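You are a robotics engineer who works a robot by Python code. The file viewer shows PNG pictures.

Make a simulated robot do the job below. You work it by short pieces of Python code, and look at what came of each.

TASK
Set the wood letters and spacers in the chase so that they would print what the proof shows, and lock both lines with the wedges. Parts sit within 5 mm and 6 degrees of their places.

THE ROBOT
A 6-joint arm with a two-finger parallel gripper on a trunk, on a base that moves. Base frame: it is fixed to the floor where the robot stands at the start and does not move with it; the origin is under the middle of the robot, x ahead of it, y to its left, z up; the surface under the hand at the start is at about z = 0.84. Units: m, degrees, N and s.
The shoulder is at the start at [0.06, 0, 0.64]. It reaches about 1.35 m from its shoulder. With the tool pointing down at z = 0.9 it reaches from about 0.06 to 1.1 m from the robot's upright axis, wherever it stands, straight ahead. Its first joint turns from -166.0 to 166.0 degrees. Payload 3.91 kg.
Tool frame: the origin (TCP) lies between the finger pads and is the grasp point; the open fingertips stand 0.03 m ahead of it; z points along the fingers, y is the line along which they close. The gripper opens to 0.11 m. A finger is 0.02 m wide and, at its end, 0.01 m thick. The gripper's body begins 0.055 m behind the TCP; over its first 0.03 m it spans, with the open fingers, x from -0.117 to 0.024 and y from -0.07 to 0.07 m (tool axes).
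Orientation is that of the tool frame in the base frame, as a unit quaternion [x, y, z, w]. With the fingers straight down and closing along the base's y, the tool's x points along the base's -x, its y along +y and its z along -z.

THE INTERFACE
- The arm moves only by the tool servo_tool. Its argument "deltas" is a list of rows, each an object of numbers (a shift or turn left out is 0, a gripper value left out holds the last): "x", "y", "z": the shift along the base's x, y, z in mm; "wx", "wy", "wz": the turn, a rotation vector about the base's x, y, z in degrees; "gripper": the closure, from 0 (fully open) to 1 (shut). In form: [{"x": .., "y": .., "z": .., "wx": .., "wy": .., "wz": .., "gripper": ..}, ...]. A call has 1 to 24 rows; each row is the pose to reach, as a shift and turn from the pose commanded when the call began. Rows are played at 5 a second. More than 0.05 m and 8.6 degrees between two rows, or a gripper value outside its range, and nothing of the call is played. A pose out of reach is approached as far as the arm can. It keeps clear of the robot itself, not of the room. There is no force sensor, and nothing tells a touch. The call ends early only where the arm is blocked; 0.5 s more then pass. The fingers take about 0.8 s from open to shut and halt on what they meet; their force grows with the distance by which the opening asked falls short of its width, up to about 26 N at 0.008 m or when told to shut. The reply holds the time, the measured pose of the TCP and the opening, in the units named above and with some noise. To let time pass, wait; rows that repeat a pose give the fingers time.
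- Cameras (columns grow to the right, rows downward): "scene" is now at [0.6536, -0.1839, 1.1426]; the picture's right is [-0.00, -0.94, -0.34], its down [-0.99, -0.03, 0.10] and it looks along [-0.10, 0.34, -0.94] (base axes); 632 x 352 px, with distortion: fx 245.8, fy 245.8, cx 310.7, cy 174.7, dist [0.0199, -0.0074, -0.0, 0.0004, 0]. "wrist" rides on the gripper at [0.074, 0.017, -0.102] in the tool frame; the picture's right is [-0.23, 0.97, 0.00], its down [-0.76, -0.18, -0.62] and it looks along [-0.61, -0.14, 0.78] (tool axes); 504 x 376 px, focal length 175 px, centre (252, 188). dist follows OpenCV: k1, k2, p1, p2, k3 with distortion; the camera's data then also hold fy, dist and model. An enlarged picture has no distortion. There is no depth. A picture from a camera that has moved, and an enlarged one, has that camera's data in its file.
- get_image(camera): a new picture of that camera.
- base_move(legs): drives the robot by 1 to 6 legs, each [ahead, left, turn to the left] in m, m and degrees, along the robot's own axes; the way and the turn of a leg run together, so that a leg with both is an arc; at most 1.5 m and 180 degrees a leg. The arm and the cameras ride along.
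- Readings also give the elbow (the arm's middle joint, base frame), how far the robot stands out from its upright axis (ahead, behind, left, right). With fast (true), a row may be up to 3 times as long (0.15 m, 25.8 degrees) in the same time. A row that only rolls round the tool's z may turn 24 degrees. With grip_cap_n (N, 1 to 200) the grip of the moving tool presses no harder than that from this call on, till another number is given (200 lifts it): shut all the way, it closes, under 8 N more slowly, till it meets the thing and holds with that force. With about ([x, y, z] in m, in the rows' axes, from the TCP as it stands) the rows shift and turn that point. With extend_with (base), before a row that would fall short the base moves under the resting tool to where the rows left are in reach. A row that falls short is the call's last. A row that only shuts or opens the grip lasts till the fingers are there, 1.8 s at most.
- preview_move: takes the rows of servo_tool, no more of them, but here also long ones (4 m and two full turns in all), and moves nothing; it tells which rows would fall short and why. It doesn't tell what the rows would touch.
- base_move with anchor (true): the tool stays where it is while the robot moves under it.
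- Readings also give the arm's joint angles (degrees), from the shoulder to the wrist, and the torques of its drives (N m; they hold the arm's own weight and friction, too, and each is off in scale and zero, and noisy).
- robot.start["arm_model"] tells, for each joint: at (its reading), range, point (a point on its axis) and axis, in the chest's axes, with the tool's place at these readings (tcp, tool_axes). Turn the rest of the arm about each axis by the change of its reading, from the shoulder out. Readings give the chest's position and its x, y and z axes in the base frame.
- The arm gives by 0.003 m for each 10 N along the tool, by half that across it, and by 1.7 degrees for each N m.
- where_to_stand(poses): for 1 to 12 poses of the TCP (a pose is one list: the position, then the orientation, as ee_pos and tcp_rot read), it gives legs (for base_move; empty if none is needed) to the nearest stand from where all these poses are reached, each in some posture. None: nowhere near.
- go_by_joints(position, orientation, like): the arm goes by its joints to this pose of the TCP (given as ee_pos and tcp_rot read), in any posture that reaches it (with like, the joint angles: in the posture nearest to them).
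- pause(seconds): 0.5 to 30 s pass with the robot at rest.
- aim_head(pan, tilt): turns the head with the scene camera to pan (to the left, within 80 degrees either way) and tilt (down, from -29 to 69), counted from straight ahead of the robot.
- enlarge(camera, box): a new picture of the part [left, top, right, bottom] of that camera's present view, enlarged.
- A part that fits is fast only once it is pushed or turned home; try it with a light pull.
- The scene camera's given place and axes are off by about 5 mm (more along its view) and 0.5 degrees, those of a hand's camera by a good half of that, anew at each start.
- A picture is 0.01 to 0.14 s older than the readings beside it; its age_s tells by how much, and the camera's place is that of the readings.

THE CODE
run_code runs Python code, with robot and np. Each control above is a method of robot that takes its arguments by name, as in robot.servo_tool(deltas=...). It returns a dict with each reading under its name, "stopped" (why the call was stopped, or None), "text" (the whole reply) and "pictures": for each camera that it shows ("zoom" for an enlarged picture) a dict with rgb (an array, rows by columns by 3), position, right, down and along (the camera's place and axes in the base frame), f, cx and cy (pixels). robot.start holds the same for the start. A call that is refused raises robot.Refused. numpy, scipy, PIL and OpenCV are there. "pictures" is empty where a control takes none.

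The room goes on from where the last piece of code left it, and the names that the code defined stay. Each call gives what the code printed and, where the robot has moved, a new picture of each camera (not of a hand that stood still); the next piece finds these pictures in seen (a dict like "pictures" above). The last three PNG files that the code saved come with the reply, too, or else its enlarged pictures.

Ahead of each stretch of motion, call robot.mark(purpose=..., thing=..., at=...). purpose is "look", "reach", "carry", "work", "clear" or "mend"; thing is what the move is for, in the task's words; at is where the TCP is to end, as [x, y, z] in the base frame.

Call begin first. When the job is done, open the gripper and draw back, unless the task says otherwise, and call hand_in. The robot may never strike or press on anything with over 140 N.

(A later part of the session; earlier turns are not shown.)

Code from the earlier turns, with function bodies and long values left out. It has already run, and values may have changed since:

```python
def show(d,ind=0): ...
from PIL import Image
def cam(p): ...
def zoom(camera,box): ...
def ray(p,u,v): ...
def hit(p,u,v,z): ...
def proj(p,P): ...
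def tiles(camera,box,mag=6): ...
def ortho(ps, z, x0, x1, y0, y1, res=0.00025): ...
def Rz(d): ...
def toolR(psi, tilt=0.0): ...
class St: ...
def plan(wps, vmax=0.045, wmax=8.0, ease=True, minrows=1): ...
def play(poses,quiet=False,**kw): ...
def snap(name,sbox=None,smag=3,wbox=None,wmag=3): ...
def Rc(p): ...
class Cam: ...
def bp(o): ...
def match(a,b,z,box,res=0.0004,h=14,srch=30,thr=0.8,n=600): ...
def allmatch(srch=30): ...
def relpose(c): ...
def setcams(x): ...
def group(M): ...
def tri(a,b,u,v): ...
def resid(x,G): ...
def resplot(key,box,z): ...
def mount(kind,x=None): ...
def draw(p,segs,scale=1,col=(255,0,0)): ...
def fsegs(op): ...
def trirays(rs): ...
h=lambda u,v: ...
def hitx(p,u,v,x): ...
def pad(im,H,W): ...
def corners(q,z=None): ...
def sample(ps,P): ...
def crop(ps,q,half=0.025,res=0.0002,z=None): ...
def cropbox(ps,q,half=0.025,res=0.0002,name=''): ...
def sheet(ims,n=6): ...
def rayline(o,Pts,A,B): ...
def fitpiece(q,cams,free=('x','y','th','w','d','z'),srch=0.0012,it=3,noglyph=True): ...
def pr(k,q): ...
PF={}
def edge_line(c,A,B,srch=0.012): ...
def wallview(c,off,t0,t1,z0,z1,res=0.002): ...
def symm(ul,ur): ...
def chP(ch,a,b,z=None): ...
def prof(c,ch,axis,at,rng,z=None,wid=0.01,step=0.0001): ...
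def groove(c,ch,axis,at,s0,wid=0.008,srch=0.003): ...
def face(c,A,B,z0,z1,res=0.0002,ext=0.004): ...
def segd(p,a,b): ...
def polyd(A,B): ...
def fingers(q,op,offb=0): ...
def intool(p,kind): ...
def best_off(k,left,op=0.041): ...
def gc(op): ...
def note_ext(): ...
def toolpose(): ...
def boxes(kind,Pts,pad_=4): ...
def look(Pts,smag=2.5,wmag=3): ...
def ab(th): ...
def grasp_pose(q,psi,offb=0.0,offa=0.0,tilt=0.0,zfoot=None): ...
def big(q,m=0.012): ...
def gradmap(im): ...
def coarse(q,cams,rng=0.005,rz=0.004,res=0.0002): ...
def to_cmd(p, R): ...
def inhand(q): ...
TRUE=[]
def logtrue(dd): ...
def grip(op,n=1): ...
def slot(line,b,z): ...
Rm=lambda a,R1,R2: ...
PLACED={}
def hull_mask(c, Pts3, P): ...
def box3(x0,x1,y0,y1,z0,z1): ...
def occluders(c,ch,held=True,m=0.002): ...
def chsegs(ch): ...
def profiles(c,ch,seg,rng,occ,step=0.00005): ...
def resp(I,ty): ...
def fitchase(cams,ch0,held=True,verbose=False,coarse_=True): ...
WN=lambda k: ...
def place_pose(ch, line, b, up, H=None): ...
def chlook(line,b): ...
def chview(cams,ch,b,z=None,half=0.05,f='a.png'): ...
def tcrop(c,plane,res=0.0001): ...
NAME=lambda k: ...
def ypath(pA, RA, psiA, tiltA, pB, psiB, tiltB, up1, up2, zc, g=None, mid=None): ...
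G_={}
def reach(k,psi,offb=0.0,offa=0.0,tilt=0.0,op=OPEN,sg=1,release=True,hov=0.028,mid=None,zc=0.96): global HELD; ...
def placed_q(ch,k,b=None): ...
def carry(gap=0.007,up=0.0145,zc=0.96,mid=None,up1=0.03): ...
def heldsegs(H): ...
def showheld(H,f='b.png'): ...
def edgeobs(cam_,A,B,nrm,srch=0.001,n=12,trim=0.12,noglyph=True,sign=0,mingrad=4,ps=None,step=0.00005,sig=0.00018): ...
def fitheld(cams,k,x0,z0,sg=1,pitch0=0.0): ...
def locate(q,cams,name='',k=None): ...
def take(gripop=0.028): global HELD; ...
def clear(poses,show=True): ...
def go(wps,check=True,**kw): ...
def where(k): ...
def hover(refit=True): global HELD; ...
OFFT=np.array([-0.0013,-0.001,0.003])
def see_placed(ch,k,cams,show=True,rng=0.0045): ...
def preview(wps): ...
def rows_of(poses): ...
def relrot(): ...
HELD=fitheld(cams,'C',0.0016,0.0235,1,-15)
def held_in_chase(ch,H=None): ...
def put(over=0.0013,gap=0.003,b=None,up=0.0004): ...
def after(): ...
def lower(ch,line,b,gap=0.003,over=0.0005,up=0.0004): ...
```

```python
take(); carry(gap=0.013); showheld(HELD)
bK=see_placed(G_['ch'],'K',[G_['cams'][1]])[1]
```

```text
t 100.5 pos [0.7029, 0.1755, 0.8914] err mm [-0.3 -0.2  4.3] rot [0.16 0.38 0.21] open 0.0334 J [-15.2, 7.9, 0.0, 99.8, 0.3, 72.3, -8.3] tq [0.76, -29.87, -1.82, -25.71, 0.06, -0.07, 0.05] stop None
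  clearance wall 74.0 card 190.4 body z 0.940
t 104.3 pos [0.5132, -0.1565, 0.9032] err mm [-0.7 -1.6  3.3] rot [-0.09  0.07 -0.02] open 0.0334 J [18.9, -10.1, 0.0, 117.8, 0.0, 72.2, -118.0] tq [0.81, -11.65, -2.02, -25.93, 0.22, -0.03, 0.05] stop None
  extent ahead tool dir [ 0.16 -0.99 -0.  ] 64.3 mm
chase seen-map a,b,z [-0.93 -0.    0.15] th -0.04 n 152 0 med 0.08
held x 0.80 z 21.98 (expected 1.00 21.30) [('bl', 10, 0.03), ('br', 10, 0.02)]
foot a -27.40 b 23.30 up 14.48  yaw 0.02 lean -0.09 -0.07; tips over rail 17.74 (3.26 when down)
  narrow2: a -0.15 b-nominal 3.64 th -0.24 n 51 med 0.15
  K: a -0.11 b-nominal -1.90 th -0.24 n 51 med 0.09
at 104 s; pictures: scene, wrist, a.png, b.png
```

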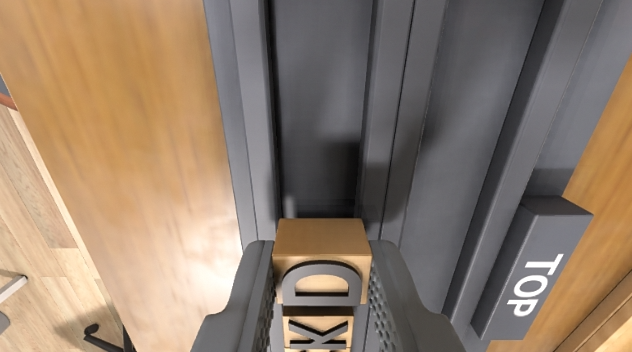

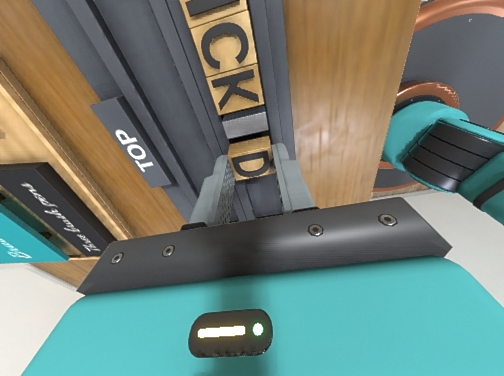

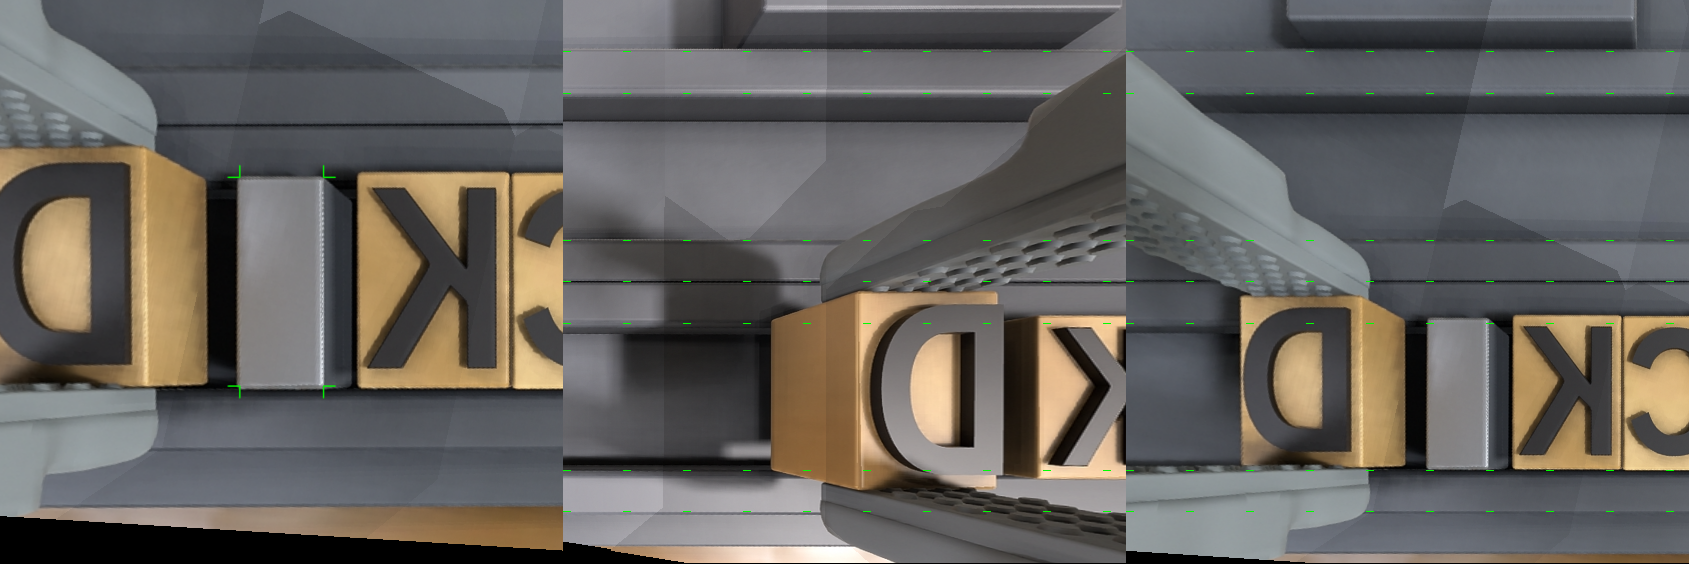

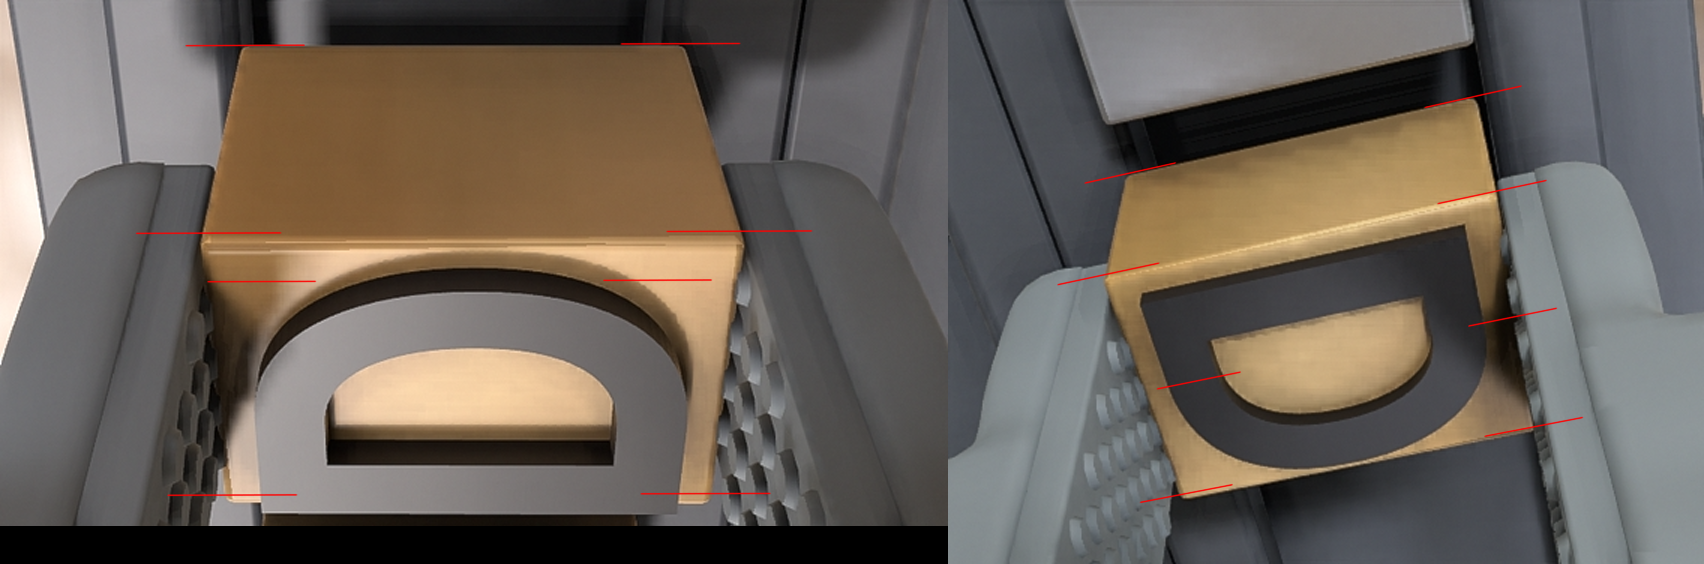

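```python
PLACED['narrow2']=(2,where('narrow2')[1])
print(put(over=0.0013,gap=0.0095,b=bK+where('D')[1]-where('K')[1],up=0.0001))
_=see_placed(G_['ch2'],'K',[G_['cams'][1]])
```

```text
t 105.8 pos [0.5149, -0.1673, 0.8882] err mm [-0.9  0.7  2.7] rot [0.14 0.34 0.  ] open 0.0334 J [20.2, -9.1, 0.0, 118.4, 0.0, 70.9, -119.3] tq [1.93, -10.96, -1.87, -22.58, -0.27, -0.29, -0.01] stop None
chase seen-map a,b,z [ 0.35 -0.   -0.7 ] th -0.01 n 134 0 med 0.12
foot a -27.87 b 12.61 up 0.17  yaw 0.03 lean -0.22 0.26; tips over rail 3.41 (3.24 when down)
  narrow2: a 0.10 b-nominal 0.70 th 0.29 n 50 med 0.06
  gap to the part before -1.39
True
  K: a -0.21 b-nominal -0.66 th 0.00 n 51 med 0.06
at 106 s; pictures: scene, wrist, b.png
```

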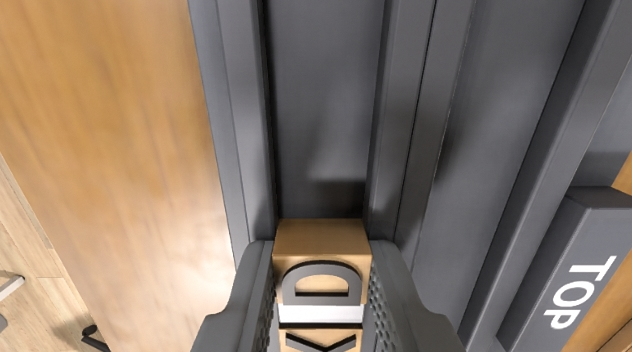

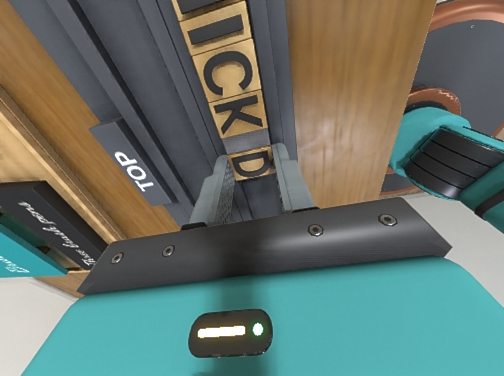

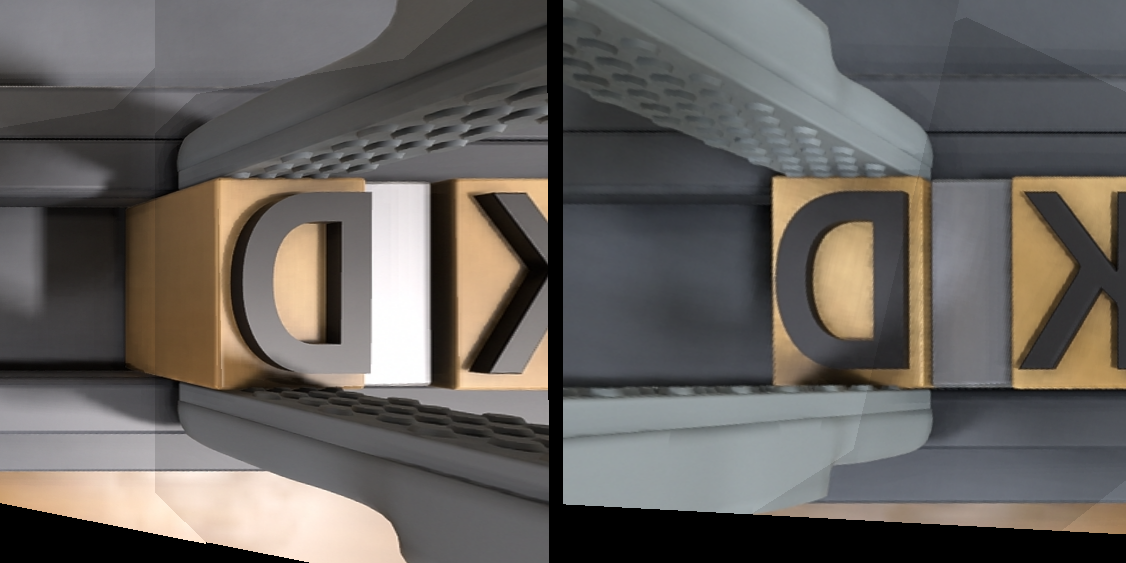

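```python
def fetch(k,psi,**kw):
    ck={j:kw.pop(j) for j in ('gap','up') if j in kw}
    reach(k,psi,**kw); qf=G_['qf']; t=TRUE[-1]; e=t[3]-t[0]-OFFT
    Image.open('a.png').save('c.png')
    assert qf['n']>55 and qf['rms']<0.15 and np.abs(e[:2]).max()<0.003 and abs(e[2])<0.0013 and abs(qf['th']-PF[k]['th'])<1.5,'doubtful fit'
    take(); carry(**ck); showheld(HELD)
OFFT=np.array([-0.0018,-0.0008,0.0028])
fetch('O',PF['O']['th']+90,offb=0.0005)
```

```text
t 106.9 pos [0.515, -0.1674, 0.8883] err mm [-0.8  0.6  2.8] rot [0.06 0.25 0.  ] open 0.0412 J [20.3, -9.1, 0.0, 118.4, 0.0, 70.8, -119.3] tq [0.88, -12.52, -1.75, -25.68, 0.17, 0.02, 0.05] stop None
  clearance wall 138.2 card 178.2 body z 0.939
t 110.9 pos [0.6642, 0.3149, 0.9184] err mm [-2.   0.5  3.2] rot [-0.04  0.16 -0.  ] open 0.0412 J [-27.5, 8.9, 0.0, 95.7, 0.1, 75.3, -91.3] tq [1.53, -31.98, -1.48, -26.27, 0.36, -0.05, -0.03] stop None
  extent ahead tool dir [ 0.48 -0.88 -0.  ] 65.5 mm
  extent left tool dir [-0.88 -0.48 -0.  ] 115.5 mm
seen - map mm [-0.41  1.19  0.67] th 0.35 n 92 med 0.08
  true-cmd [-1.61 -0.64  2.53] reading-true [-0.41  1.19  0.67]
t 112.7 pos [0.6652, 0.3133, 0.8906] err mm [-0.8 -0.9  3.1] rot [-0.   -0.    0.16] open 0.0333 J [-27.5, 9.2, 0.0, 98.1, 0.0, 72.2, -91.7] tq [1.5, -30.58, -2.1, -25.91, 0.13, 0.01, 0.0] stop None
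  clearance wall 138.6 card 205.5 body z 0.940
t 116.7 pos [0.5109, -0.1383, 0.9031] err mm [-0.3 -0.7  3.2] rot [ 0.15  0.17 -0.02] open 0.0333 J [17.0, -10.8, 0.0, 118.4, 0.0, 72.5, -116.1] tq [0.95, -11.03, -1.69, -25.93, 0.21, -0.05, 0.05] stop None
  extent ahead tool dir [ 0.16 -0.99 -0.  ] 63.5 mm
chase seen-map a,b,z [-0.45 -0.   -0.34] th -0.15 n 161 0 med 0.1
held x 0.36 z 22.49 (expected 0.50 21.30) [('bl', 10, 0.03), ('br', 10, 0.03)]
foot a -27.41 b 42.22 up 14.35  yaw 0.13 lean -0.15 0.17; tips over rail 18.11 (3.76 when down)
  D: a -0.22 b-nominal -0.99 th 0.14 n 51 med 0.11
at 117 s; pictures: scene, wrist, c.png, a.png, b.png
```

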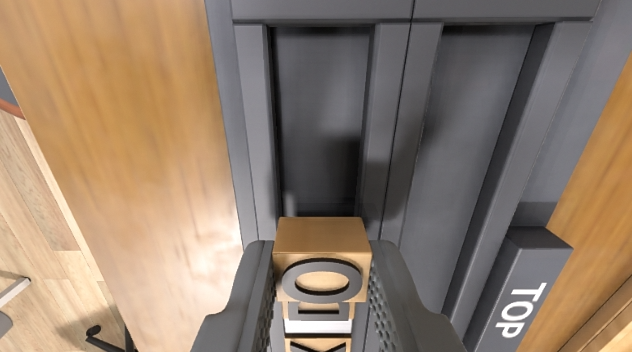

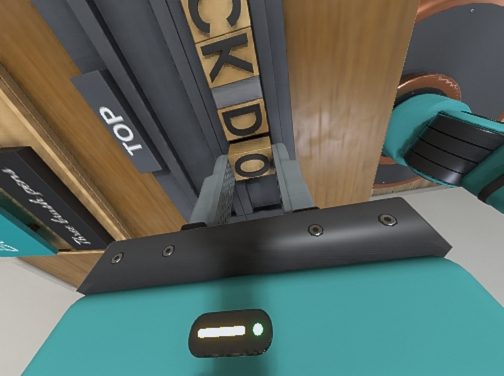

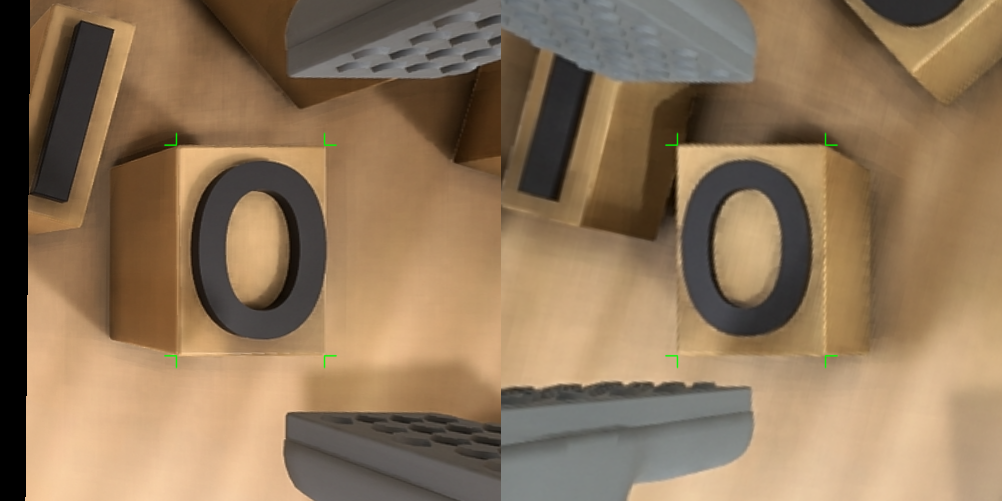

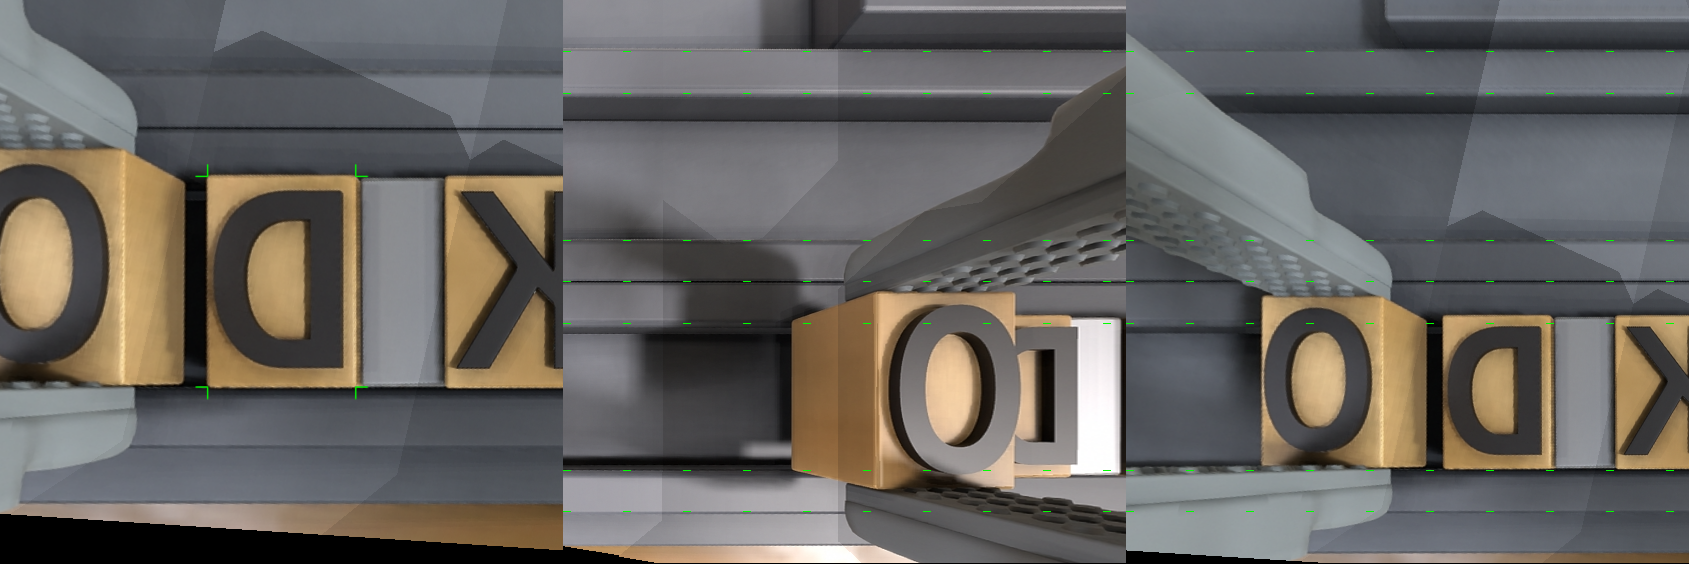

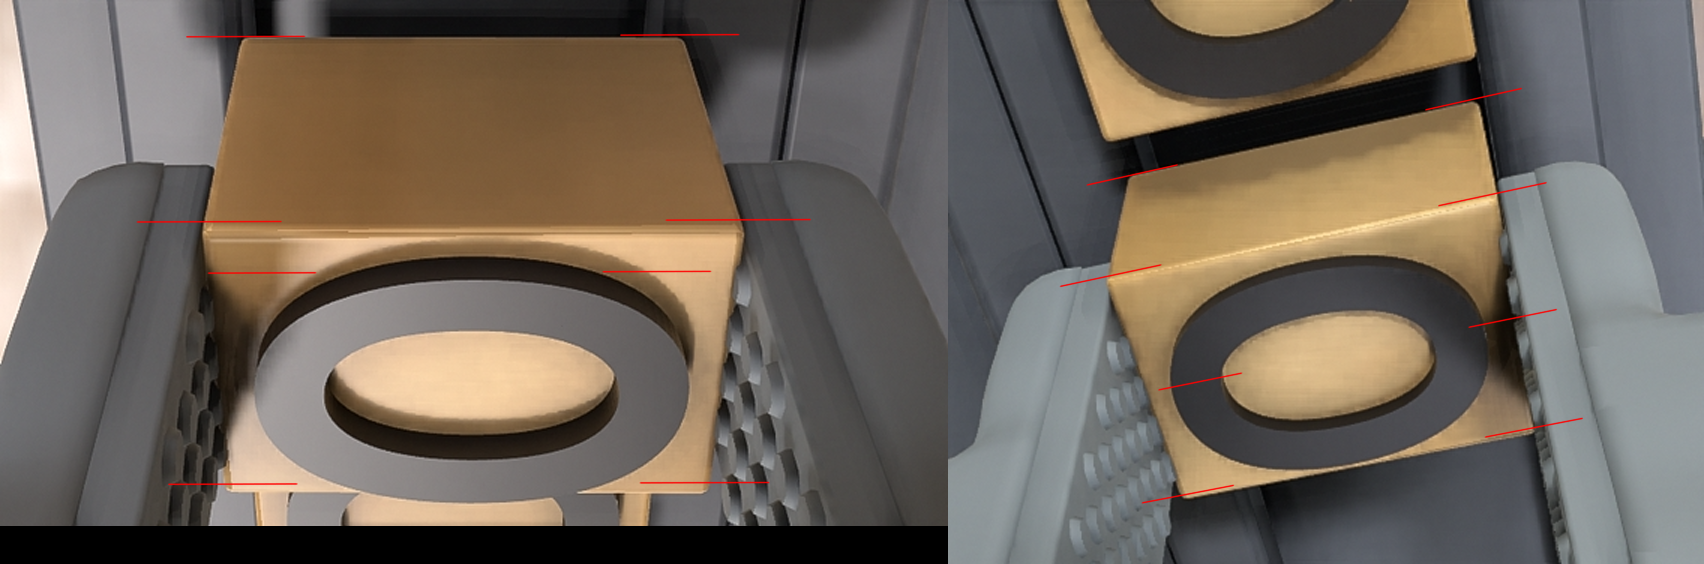

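```python
assert put(up=0.0001)
fetch('W',PF['W']['th']+270,offb=0.0,sg=-1)
```

```text
t 118.0 pos [0.5108, -0.1436, 0.8887] err mm [-1.2  1.1  3.1] rot [0.3  0.35 0.11] open 0.0333 J [17.8, -10.2, 0.0, 119.4, 0.0, 71.0, -116.9] tq [1.62, -10.22, -1.91, -23.96, -0.09, -0.28, 0.0] stop None
chase seen-map a,b,z [-0.34  0.   -0.27] th 0.07 n 139 0 med 0.1
foot a -27.95 b 37.03 up 0.23  yaw 0.06 lean -0.15 0.17; tips over rail 3.99 (3.76 when down)
  D: a -0.19 b-nominal 0.16 th -0.50 n 39 med 0.11
  gap to the part before -0.43
t 118.6 pos [0.5111, -0.1441, 0.8888] err mm [-0.9  0.6  3.2] rot [0.07 0.09 0.11] open 0.0411 J [17.8, -10.4, 0.0, 119.6, 0.0, 70.5, -116.9] tq [1.32, -11.9, -1.7, -24.97, 0.64, -0.12, -0.1] stop None
  clearance wall 168.9 card 199.6 body z 0.939
t 122.2 pos [0.6481, 0.2328, 0.9182] err mm [ 0.1 -0.   3. ] rot [-0.05  0.16  0.05] open 0.0411 J [-21.7, 4.2, 0.0, 101.4, 0.0, 74.5, -102.1] tq [1.19, -26.78, -2.16, -25.14, 0.37, -0.12, 0.01] stop None
  extent ahead tool dir [ 0.55 -0.83 -0.  ] 62.7 mm
  extent left tool dir [-0.83 -0.55 -0.  ] 113.5 mm
seen - map mm [1.52 0.58 0.4 ] th -0.36 n 94 med 0.06
  true-cmd [-1.39 -0.59  2.6 ] reading-true [1.52 0.58 0.4 ]
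t 123.9 pos [0.6465, 0.2332, 0.8903] err mm [-1.1  0.6  2.9] rot [ 0.05  0.1  -0.05] open 0.0337 J [-21.7, 4.6, 0.0, 103.8, 0.1, 71.3, -101.6] tq [0.48, -25.57, -1.78, -25.15, 0.31, -0.05, 0.07] stop None
  clearance wall 169.5 card 189.2 body z 0.940
t 127.5 pos [0.574, 0.0573, 0.9626] err mm [-1.2  1.2  2.6] rot [-0.23 -0.04  0.1 ] open 0.0337 J [-6.2, -7.4, 0.0, 108.9, -0.1, 78.3, -12.2] tq [0.75, -14.94, -1.92, -26.46, 0.1, -0.16, 0.02] stop None
t 131.6 pos [0.5057, -0.1093, 0.9019] err mm [-1.1  1.2  2. ] rot [-0.15 -0.17 -0.02] open 0.0337 J [13.7, -12.1, 0.0, 119.6, -0.2, 72.2, 67.2] tq [0.89, -9.79, -2.03, -26.06, -0.06, -0.1, 0.05] stop None
  extent ahead tool dir [-0.16  0.99  0.  ] 62.7 mm
chase seen-map a,b,z [-1.12  0.57  0.29] th 0.09 n 108 16 med 0.15
held x 0.41 z 21.84 (expected 0.00 21.30) [('bl', 10, 0.03), ('br', 10, 0.02)]
foot a -26.84 b 71.73 up 13.17  yaw -0.11 lean 0.15 -0.17; tips over rail 16.28 (3.11 when down)
  O: a 0.03 b-nominal -0.61 th -0.59 n 49 med 0.05
at 132 s; pictures: scene, wrist, c.png, a.png, b.png
```

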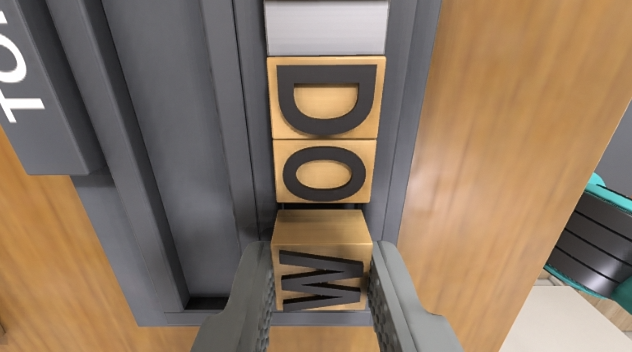

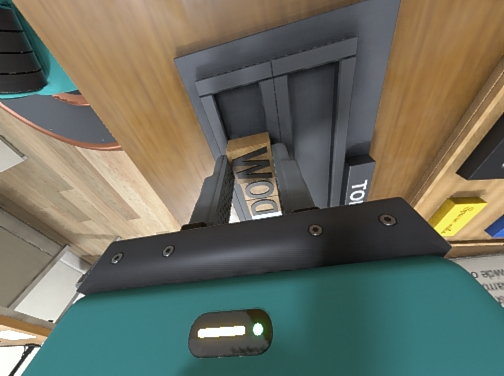

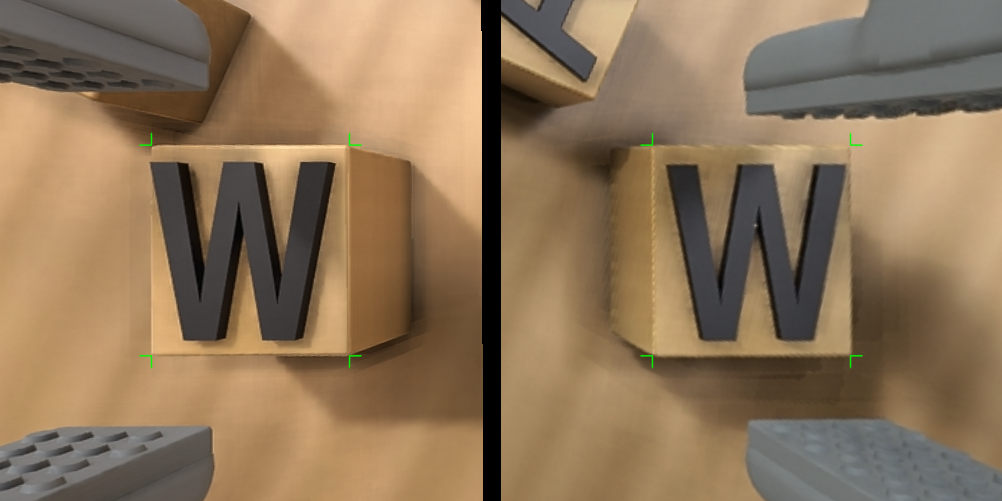

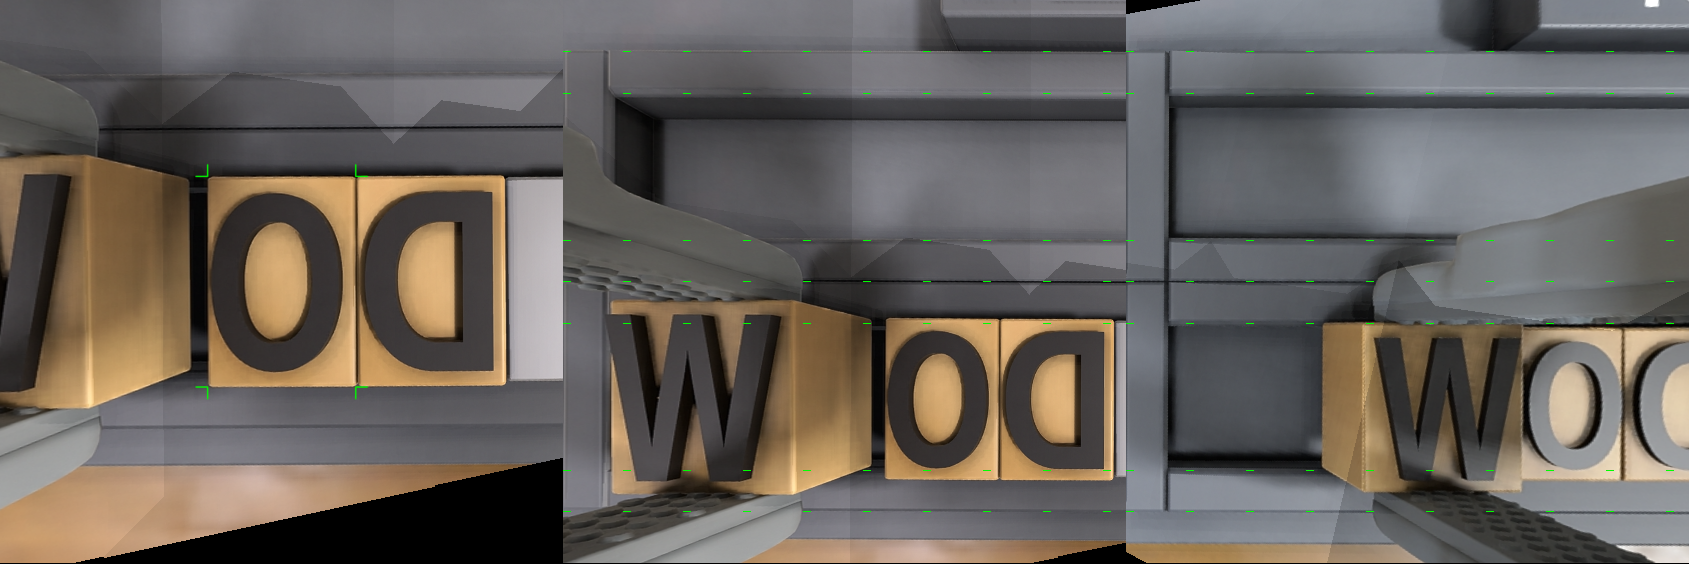

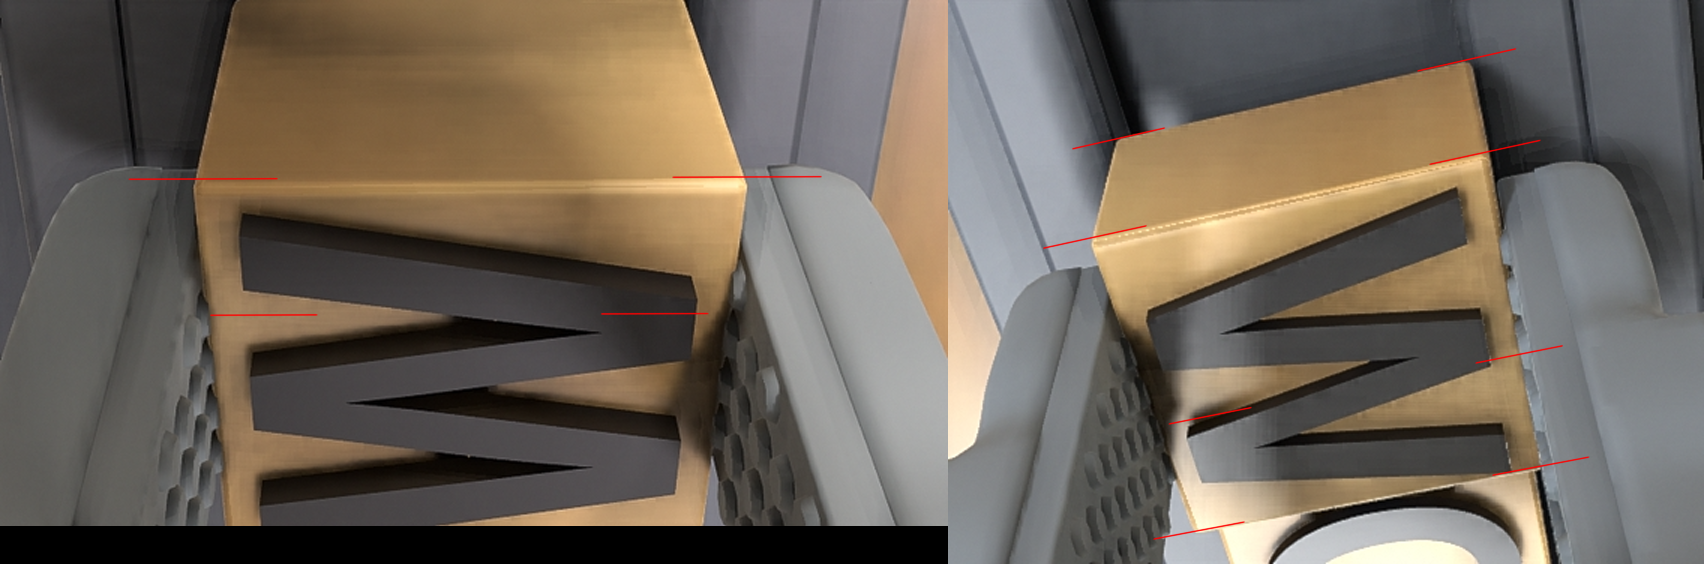

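```python
assert put(up=0.0001)
PF['N1']['th']-=180
reach('N1',PF['N1']['th']+90,offb=0.001,offa=-0.0008,op=0.040)
qf=G_['qf']; dd=np.array([qf[i]-PF['N1'][i] for i in 'xyz']); cams=look(big(PF['U'])); qU=locate(PF['U'],cams); qI=locate(PF['I2'],look(big(PF['I2'])))
a,b=ab(qf['th']); qs=dict(qf,x=qf['x']-a[0]*.0008,y=qf['y']-a[1]*.0008)
print([[round(polyd(f,corners(o))*1e3,1) for f in fingers(qs,0.040,0.001)] for o in(qU,qI)])
```

```text
t 132.9 pos [0.5052, -0.1178, 0.8906] err mm [-2.3  1.1  3.8] rot [ 0.26 -0.22 -0.13] open 0.0337 J [15.0, -11.4, 0.0, 120.4, 0.5, 71.0, 65.7] tq [2.13, -10.02, -1.79, -25.79, -0.79, -0.14, 0.02] stop None
chase seen-map a,b,z [-0.52  0.22  1.49] th 0.02 n 124 17 med 0.15
foot a -28.17 b 63.63 up 0.38  yaw -0.14 lean 0.11 0.40; tips over rail 3.45 (3.07 when down)
  O: a 0.07 b-nominal -1.29 th -0.36 n 45 med 0.01
  gap to the part before -0.38
t 133.4 pos [0.505, -0.1182, 0.8907] err mm [-2.5  0.7  3.9] rot [-0.22 -0.26 -0.13] open 0.0411 J [14.9, -11.5, 0.0, 120.5, -0.1, 70.9, 66.0] tq [0.74, -10.39, -1.93, -25.38, -0.09, -0.23, 0.06] stop None
  clearance wall 36.0 card 181.7 body z 0.940
t 137.8 pos [0.7124, 0.3709, 0.918] err mm [ 0.3 -0.4  2.8] rot [-0.19 -0.26  0.19] open 0.0411 J [-29.8, 15.2, 0.0, 87.3, -0.2, 77.1, 10.5] tq [1.26, -37.88, -1.94, -26.23, 0.19, -0.18, -0.01] stop None
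  extent ahead tool dir [-0.94 -0.33  0.  ] 118.2 mm
  extent left tool dir [-0.33  0.94 -0.  ] 70.5 mm
seen - map mm [1.99 1.   0.76] th 0.24 n 69 med 0.04
  true-cmd [-1.72 -1.38  2.04] reading-true [1.99 1.   0.76]
seen - map mm [1.81 1.68 1.16] th 0.29 n 72 med 0.06
seen - map mm [2.11 1.31 0.16] th -0.04 n 86 med 0.11
[[2.4, 52.4], [20.2, 27.7]]
at 138 s; pictures: scene, wrist, b.png, a.png
```

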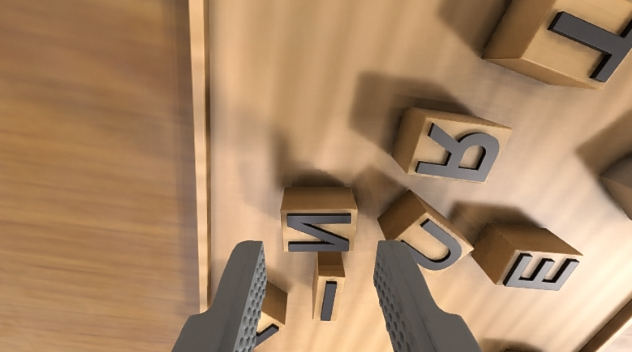

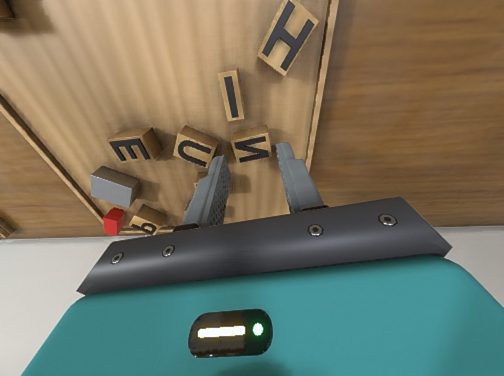

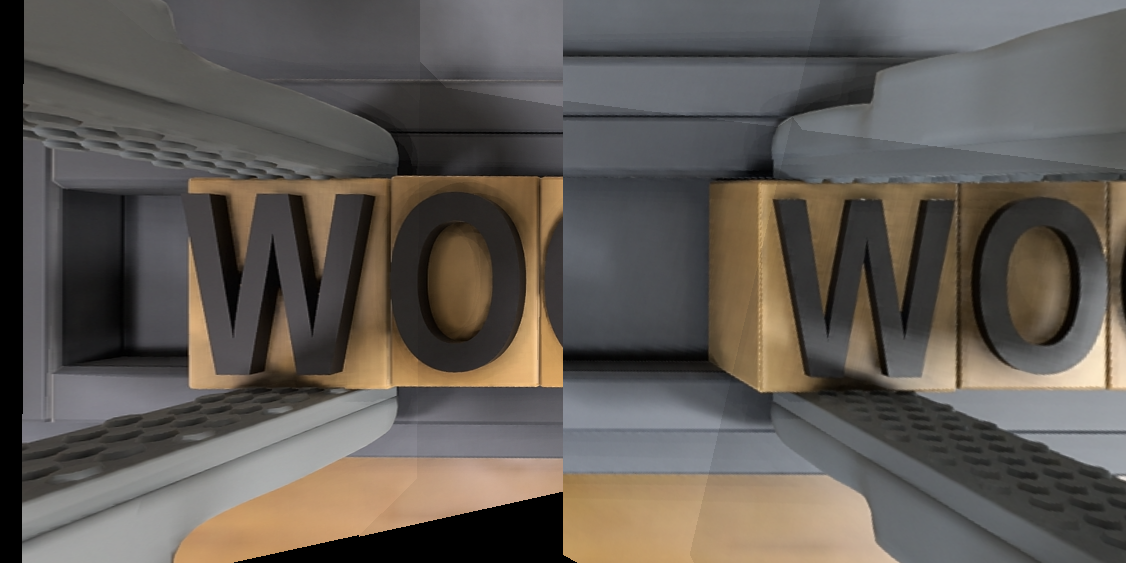

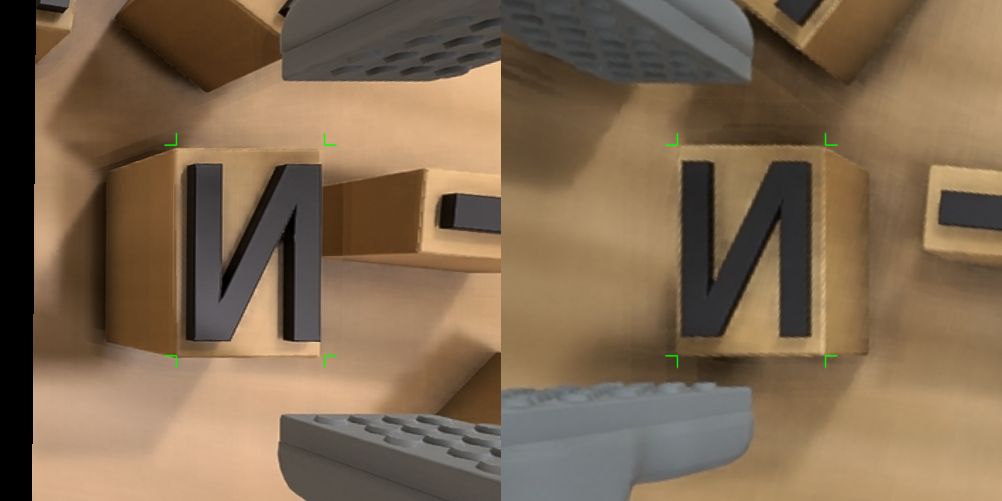

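```python
G_['offa']=-0.0013; G_['qf']['z']-=0.0005
take(); carry(); showheld(HELD)
```

```text
t 139.6 pos [0.711, 0.3736, 0.889] err mm [-0.9  1.3  1.5] rot [-0.09 -0.13  0.02] open 0.0333 J [-29.8, 15.8, 0.0, 89.5, 0.2, 74.5, 10.4] tq [1.59, -37.53, -1.73, -25.71, -0.01, -0.15, -0.02] stop None
  clearance wall 35.2 card 254.2 body z 0.940
t 143.8 pos [0.502, -0.0809, 0.9022] err mm [-0.2  0.9  2.3] rot [-0.16 -0.01  0.07] open 0.0333 J [10.3, -13.1, 0.0, 120.4, -0.1, 72.6, -109.5] tq [0.97, -8.66, -1.89, -25.93, 0.34, -0.12, 0.05] stop None
  extent ahead tool dir [ 0.16 -0.99  0.  ] 61.3 mm
chase seen-map a,b,z [-0.7  -0.64 -0.88] th -0.15 n 103 6 med 0.06
held x 1.34 z 21.79 (expected 1.00 21.30) [('bl', 10, 0.03), ('br', 10, 0.02)]
foot a -26.93 b 99.71 up 14.69  yaw 0.22 lean -0.01 -0.16; tips over rail 17.75 (3.06 when down)
  W: a -0.48 b-nominal -0.80 th 0.10 n 49 med 0.05
at 144 s; pictures: scene, wrist, a.png, b.png
```

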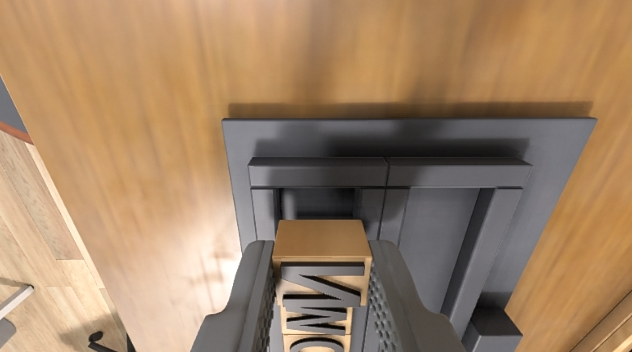

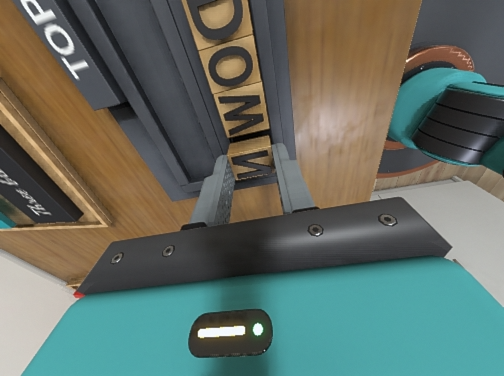

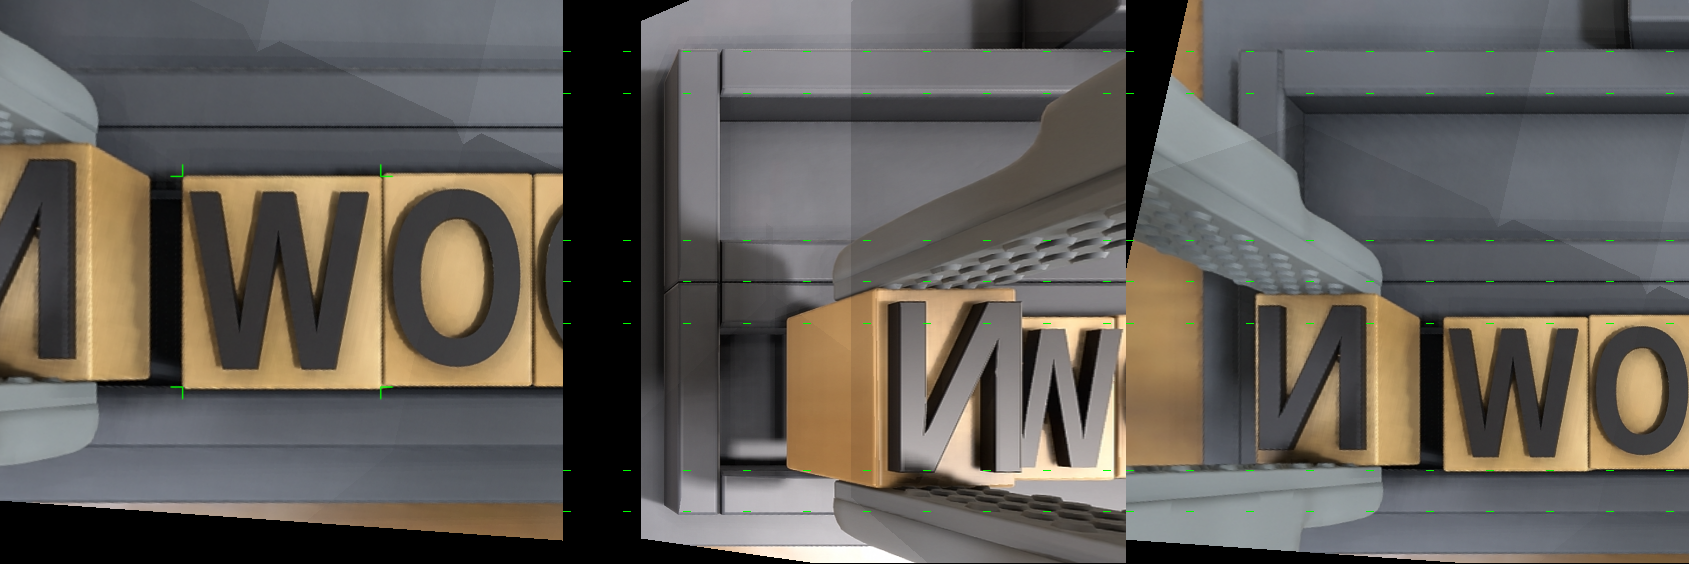

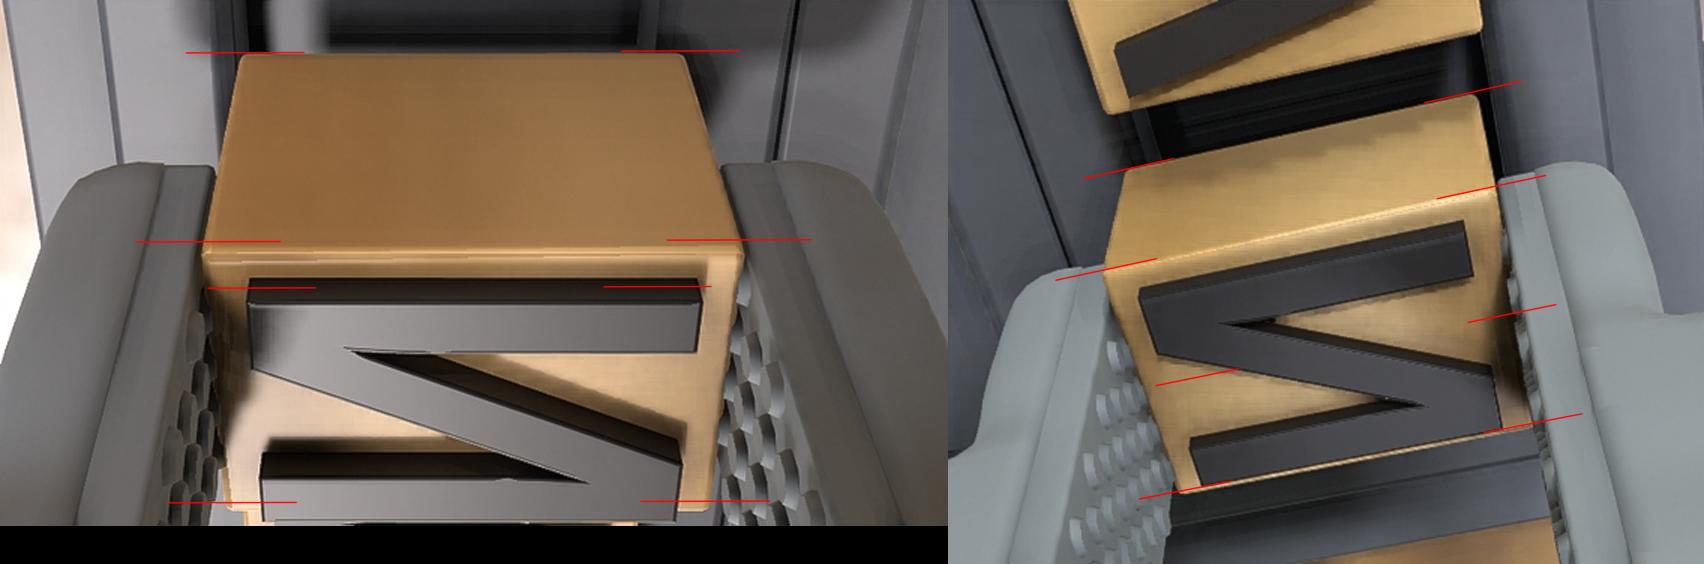

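```python
assert put(up=0.0001)
Image.open('b.png').save('d.png')
fetch('wide1',PF['wide1']['th']+90,offb=0.0)
```

```text
t 145.4 pos [0.5022, -0.0872, 0.8887] err mm [-0.7  3.3  3.4] rot [ 0.4   0.11 -0.12] open 0.0333 J [11.5, -12.4, 0.0, 121.4, 0.5, 71.2, -110.5] tq [1.84, -8.26, -1.75, -22.92, -0.3, -0.21, 0.08] stop None
chase seen-map a,b,z [0.2  2.1  0.56] th -0.02 n 91 19 med 0.08
foot a -27.97 b 91.88 up 0.61  yaw -0.17 lean -0.04 0.57; tips over rail 3.62 (3.01 when down)
  W: a -0.71 b-nominal -1.40 th 0.15 n 51 med 0.10
  gap to the part before -0.02
t 146.6 pos [0.5015, -0.0895, 0.887] err mm [-1.4  1.   1.7] rot [-0.16 -0.01 -0.12] open 0.0412 J [11.4, -12.5, 0.0, 121.6, 0.0, 70.9, -110.2] tq [1.54, -9.33, -1.71, -25.13, 0.36, -0.15, 0.01] stop None
  clearance wall 245.8 card 245.8 body z 0.939
t 150.3 pos [0.5512, 0.3297, 0.9181] err mm [-1.9  0.4  2.7] rot [0.1  0.24 0.11] open 0.0412 J [-33.8, 0.5, 0.0, 105.5, 0.2, 73.9, -48.6] tq [1.33, -23.15, -2.1, -26.15, 0.39, -0.07, -0.02] stop None
  extent ahead tool dir [-0.14 -0.99 -0.  ] 69.4 mm
  extent left tool dir [-0.99  0.14  0.  ] 115.5 mm
seen - map mm [-1.42  1.17 -1.18] th 0.06 n 100 med 0.08
  true-cmd [-0.43 -0.72  3.88] reading-true [-1.42  1.17 -1.18]
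t 152.2 pos [0.5505, 0.33, 0.8886] err mm [-1.2  0.8  2.3] rot [ 0.16 -0.01  0.16] open 0.0333 J [-34.0, 0.9, 0.0, 108.3, -0.2, 70.6, -48.2] tq [1.68, -21.6, -1.87, -25.35, 0.23, -0.24, 0.03] stop None
  clearance wall 247.3 card 85.2 body z 0.940
t 156.9 pos [0.5868, -0.2679, 0.9031] err mm [-1.1 -0.3  3.2] rot [0.07 0.09 0.14] open 0.0333 J [27.0, 0.6, 0.0, 107.1, 0.2, 72.2, -126.2] tq [0.92, -23.5, -1.77, -26.2, 0.19, 0.03, 0.04] stop None
  extent ahead tool dir [ 0.16 -0.99 -0.  ] 66.9 mm
  extent right tool dir [ 0.99  0.16 -0.  ] 100.9 mm
chase seen-map a,b,z [-0.6  -2.18  1.13] th 0.01 n 80 12 med 0.15
held x -0.21 z 23.43 (expected 0.00 23.30) [('bl', 10, 0.02), ('br', 10, 0.03)]
foot a 27.33 b -95.01 up 13.95  yaw 0.14 lean -0.07 0.09; tips over rail 16.66 (2.71 when down)
at 157 s; pictures: scene, wrist, c.png, a.png, b.png
```

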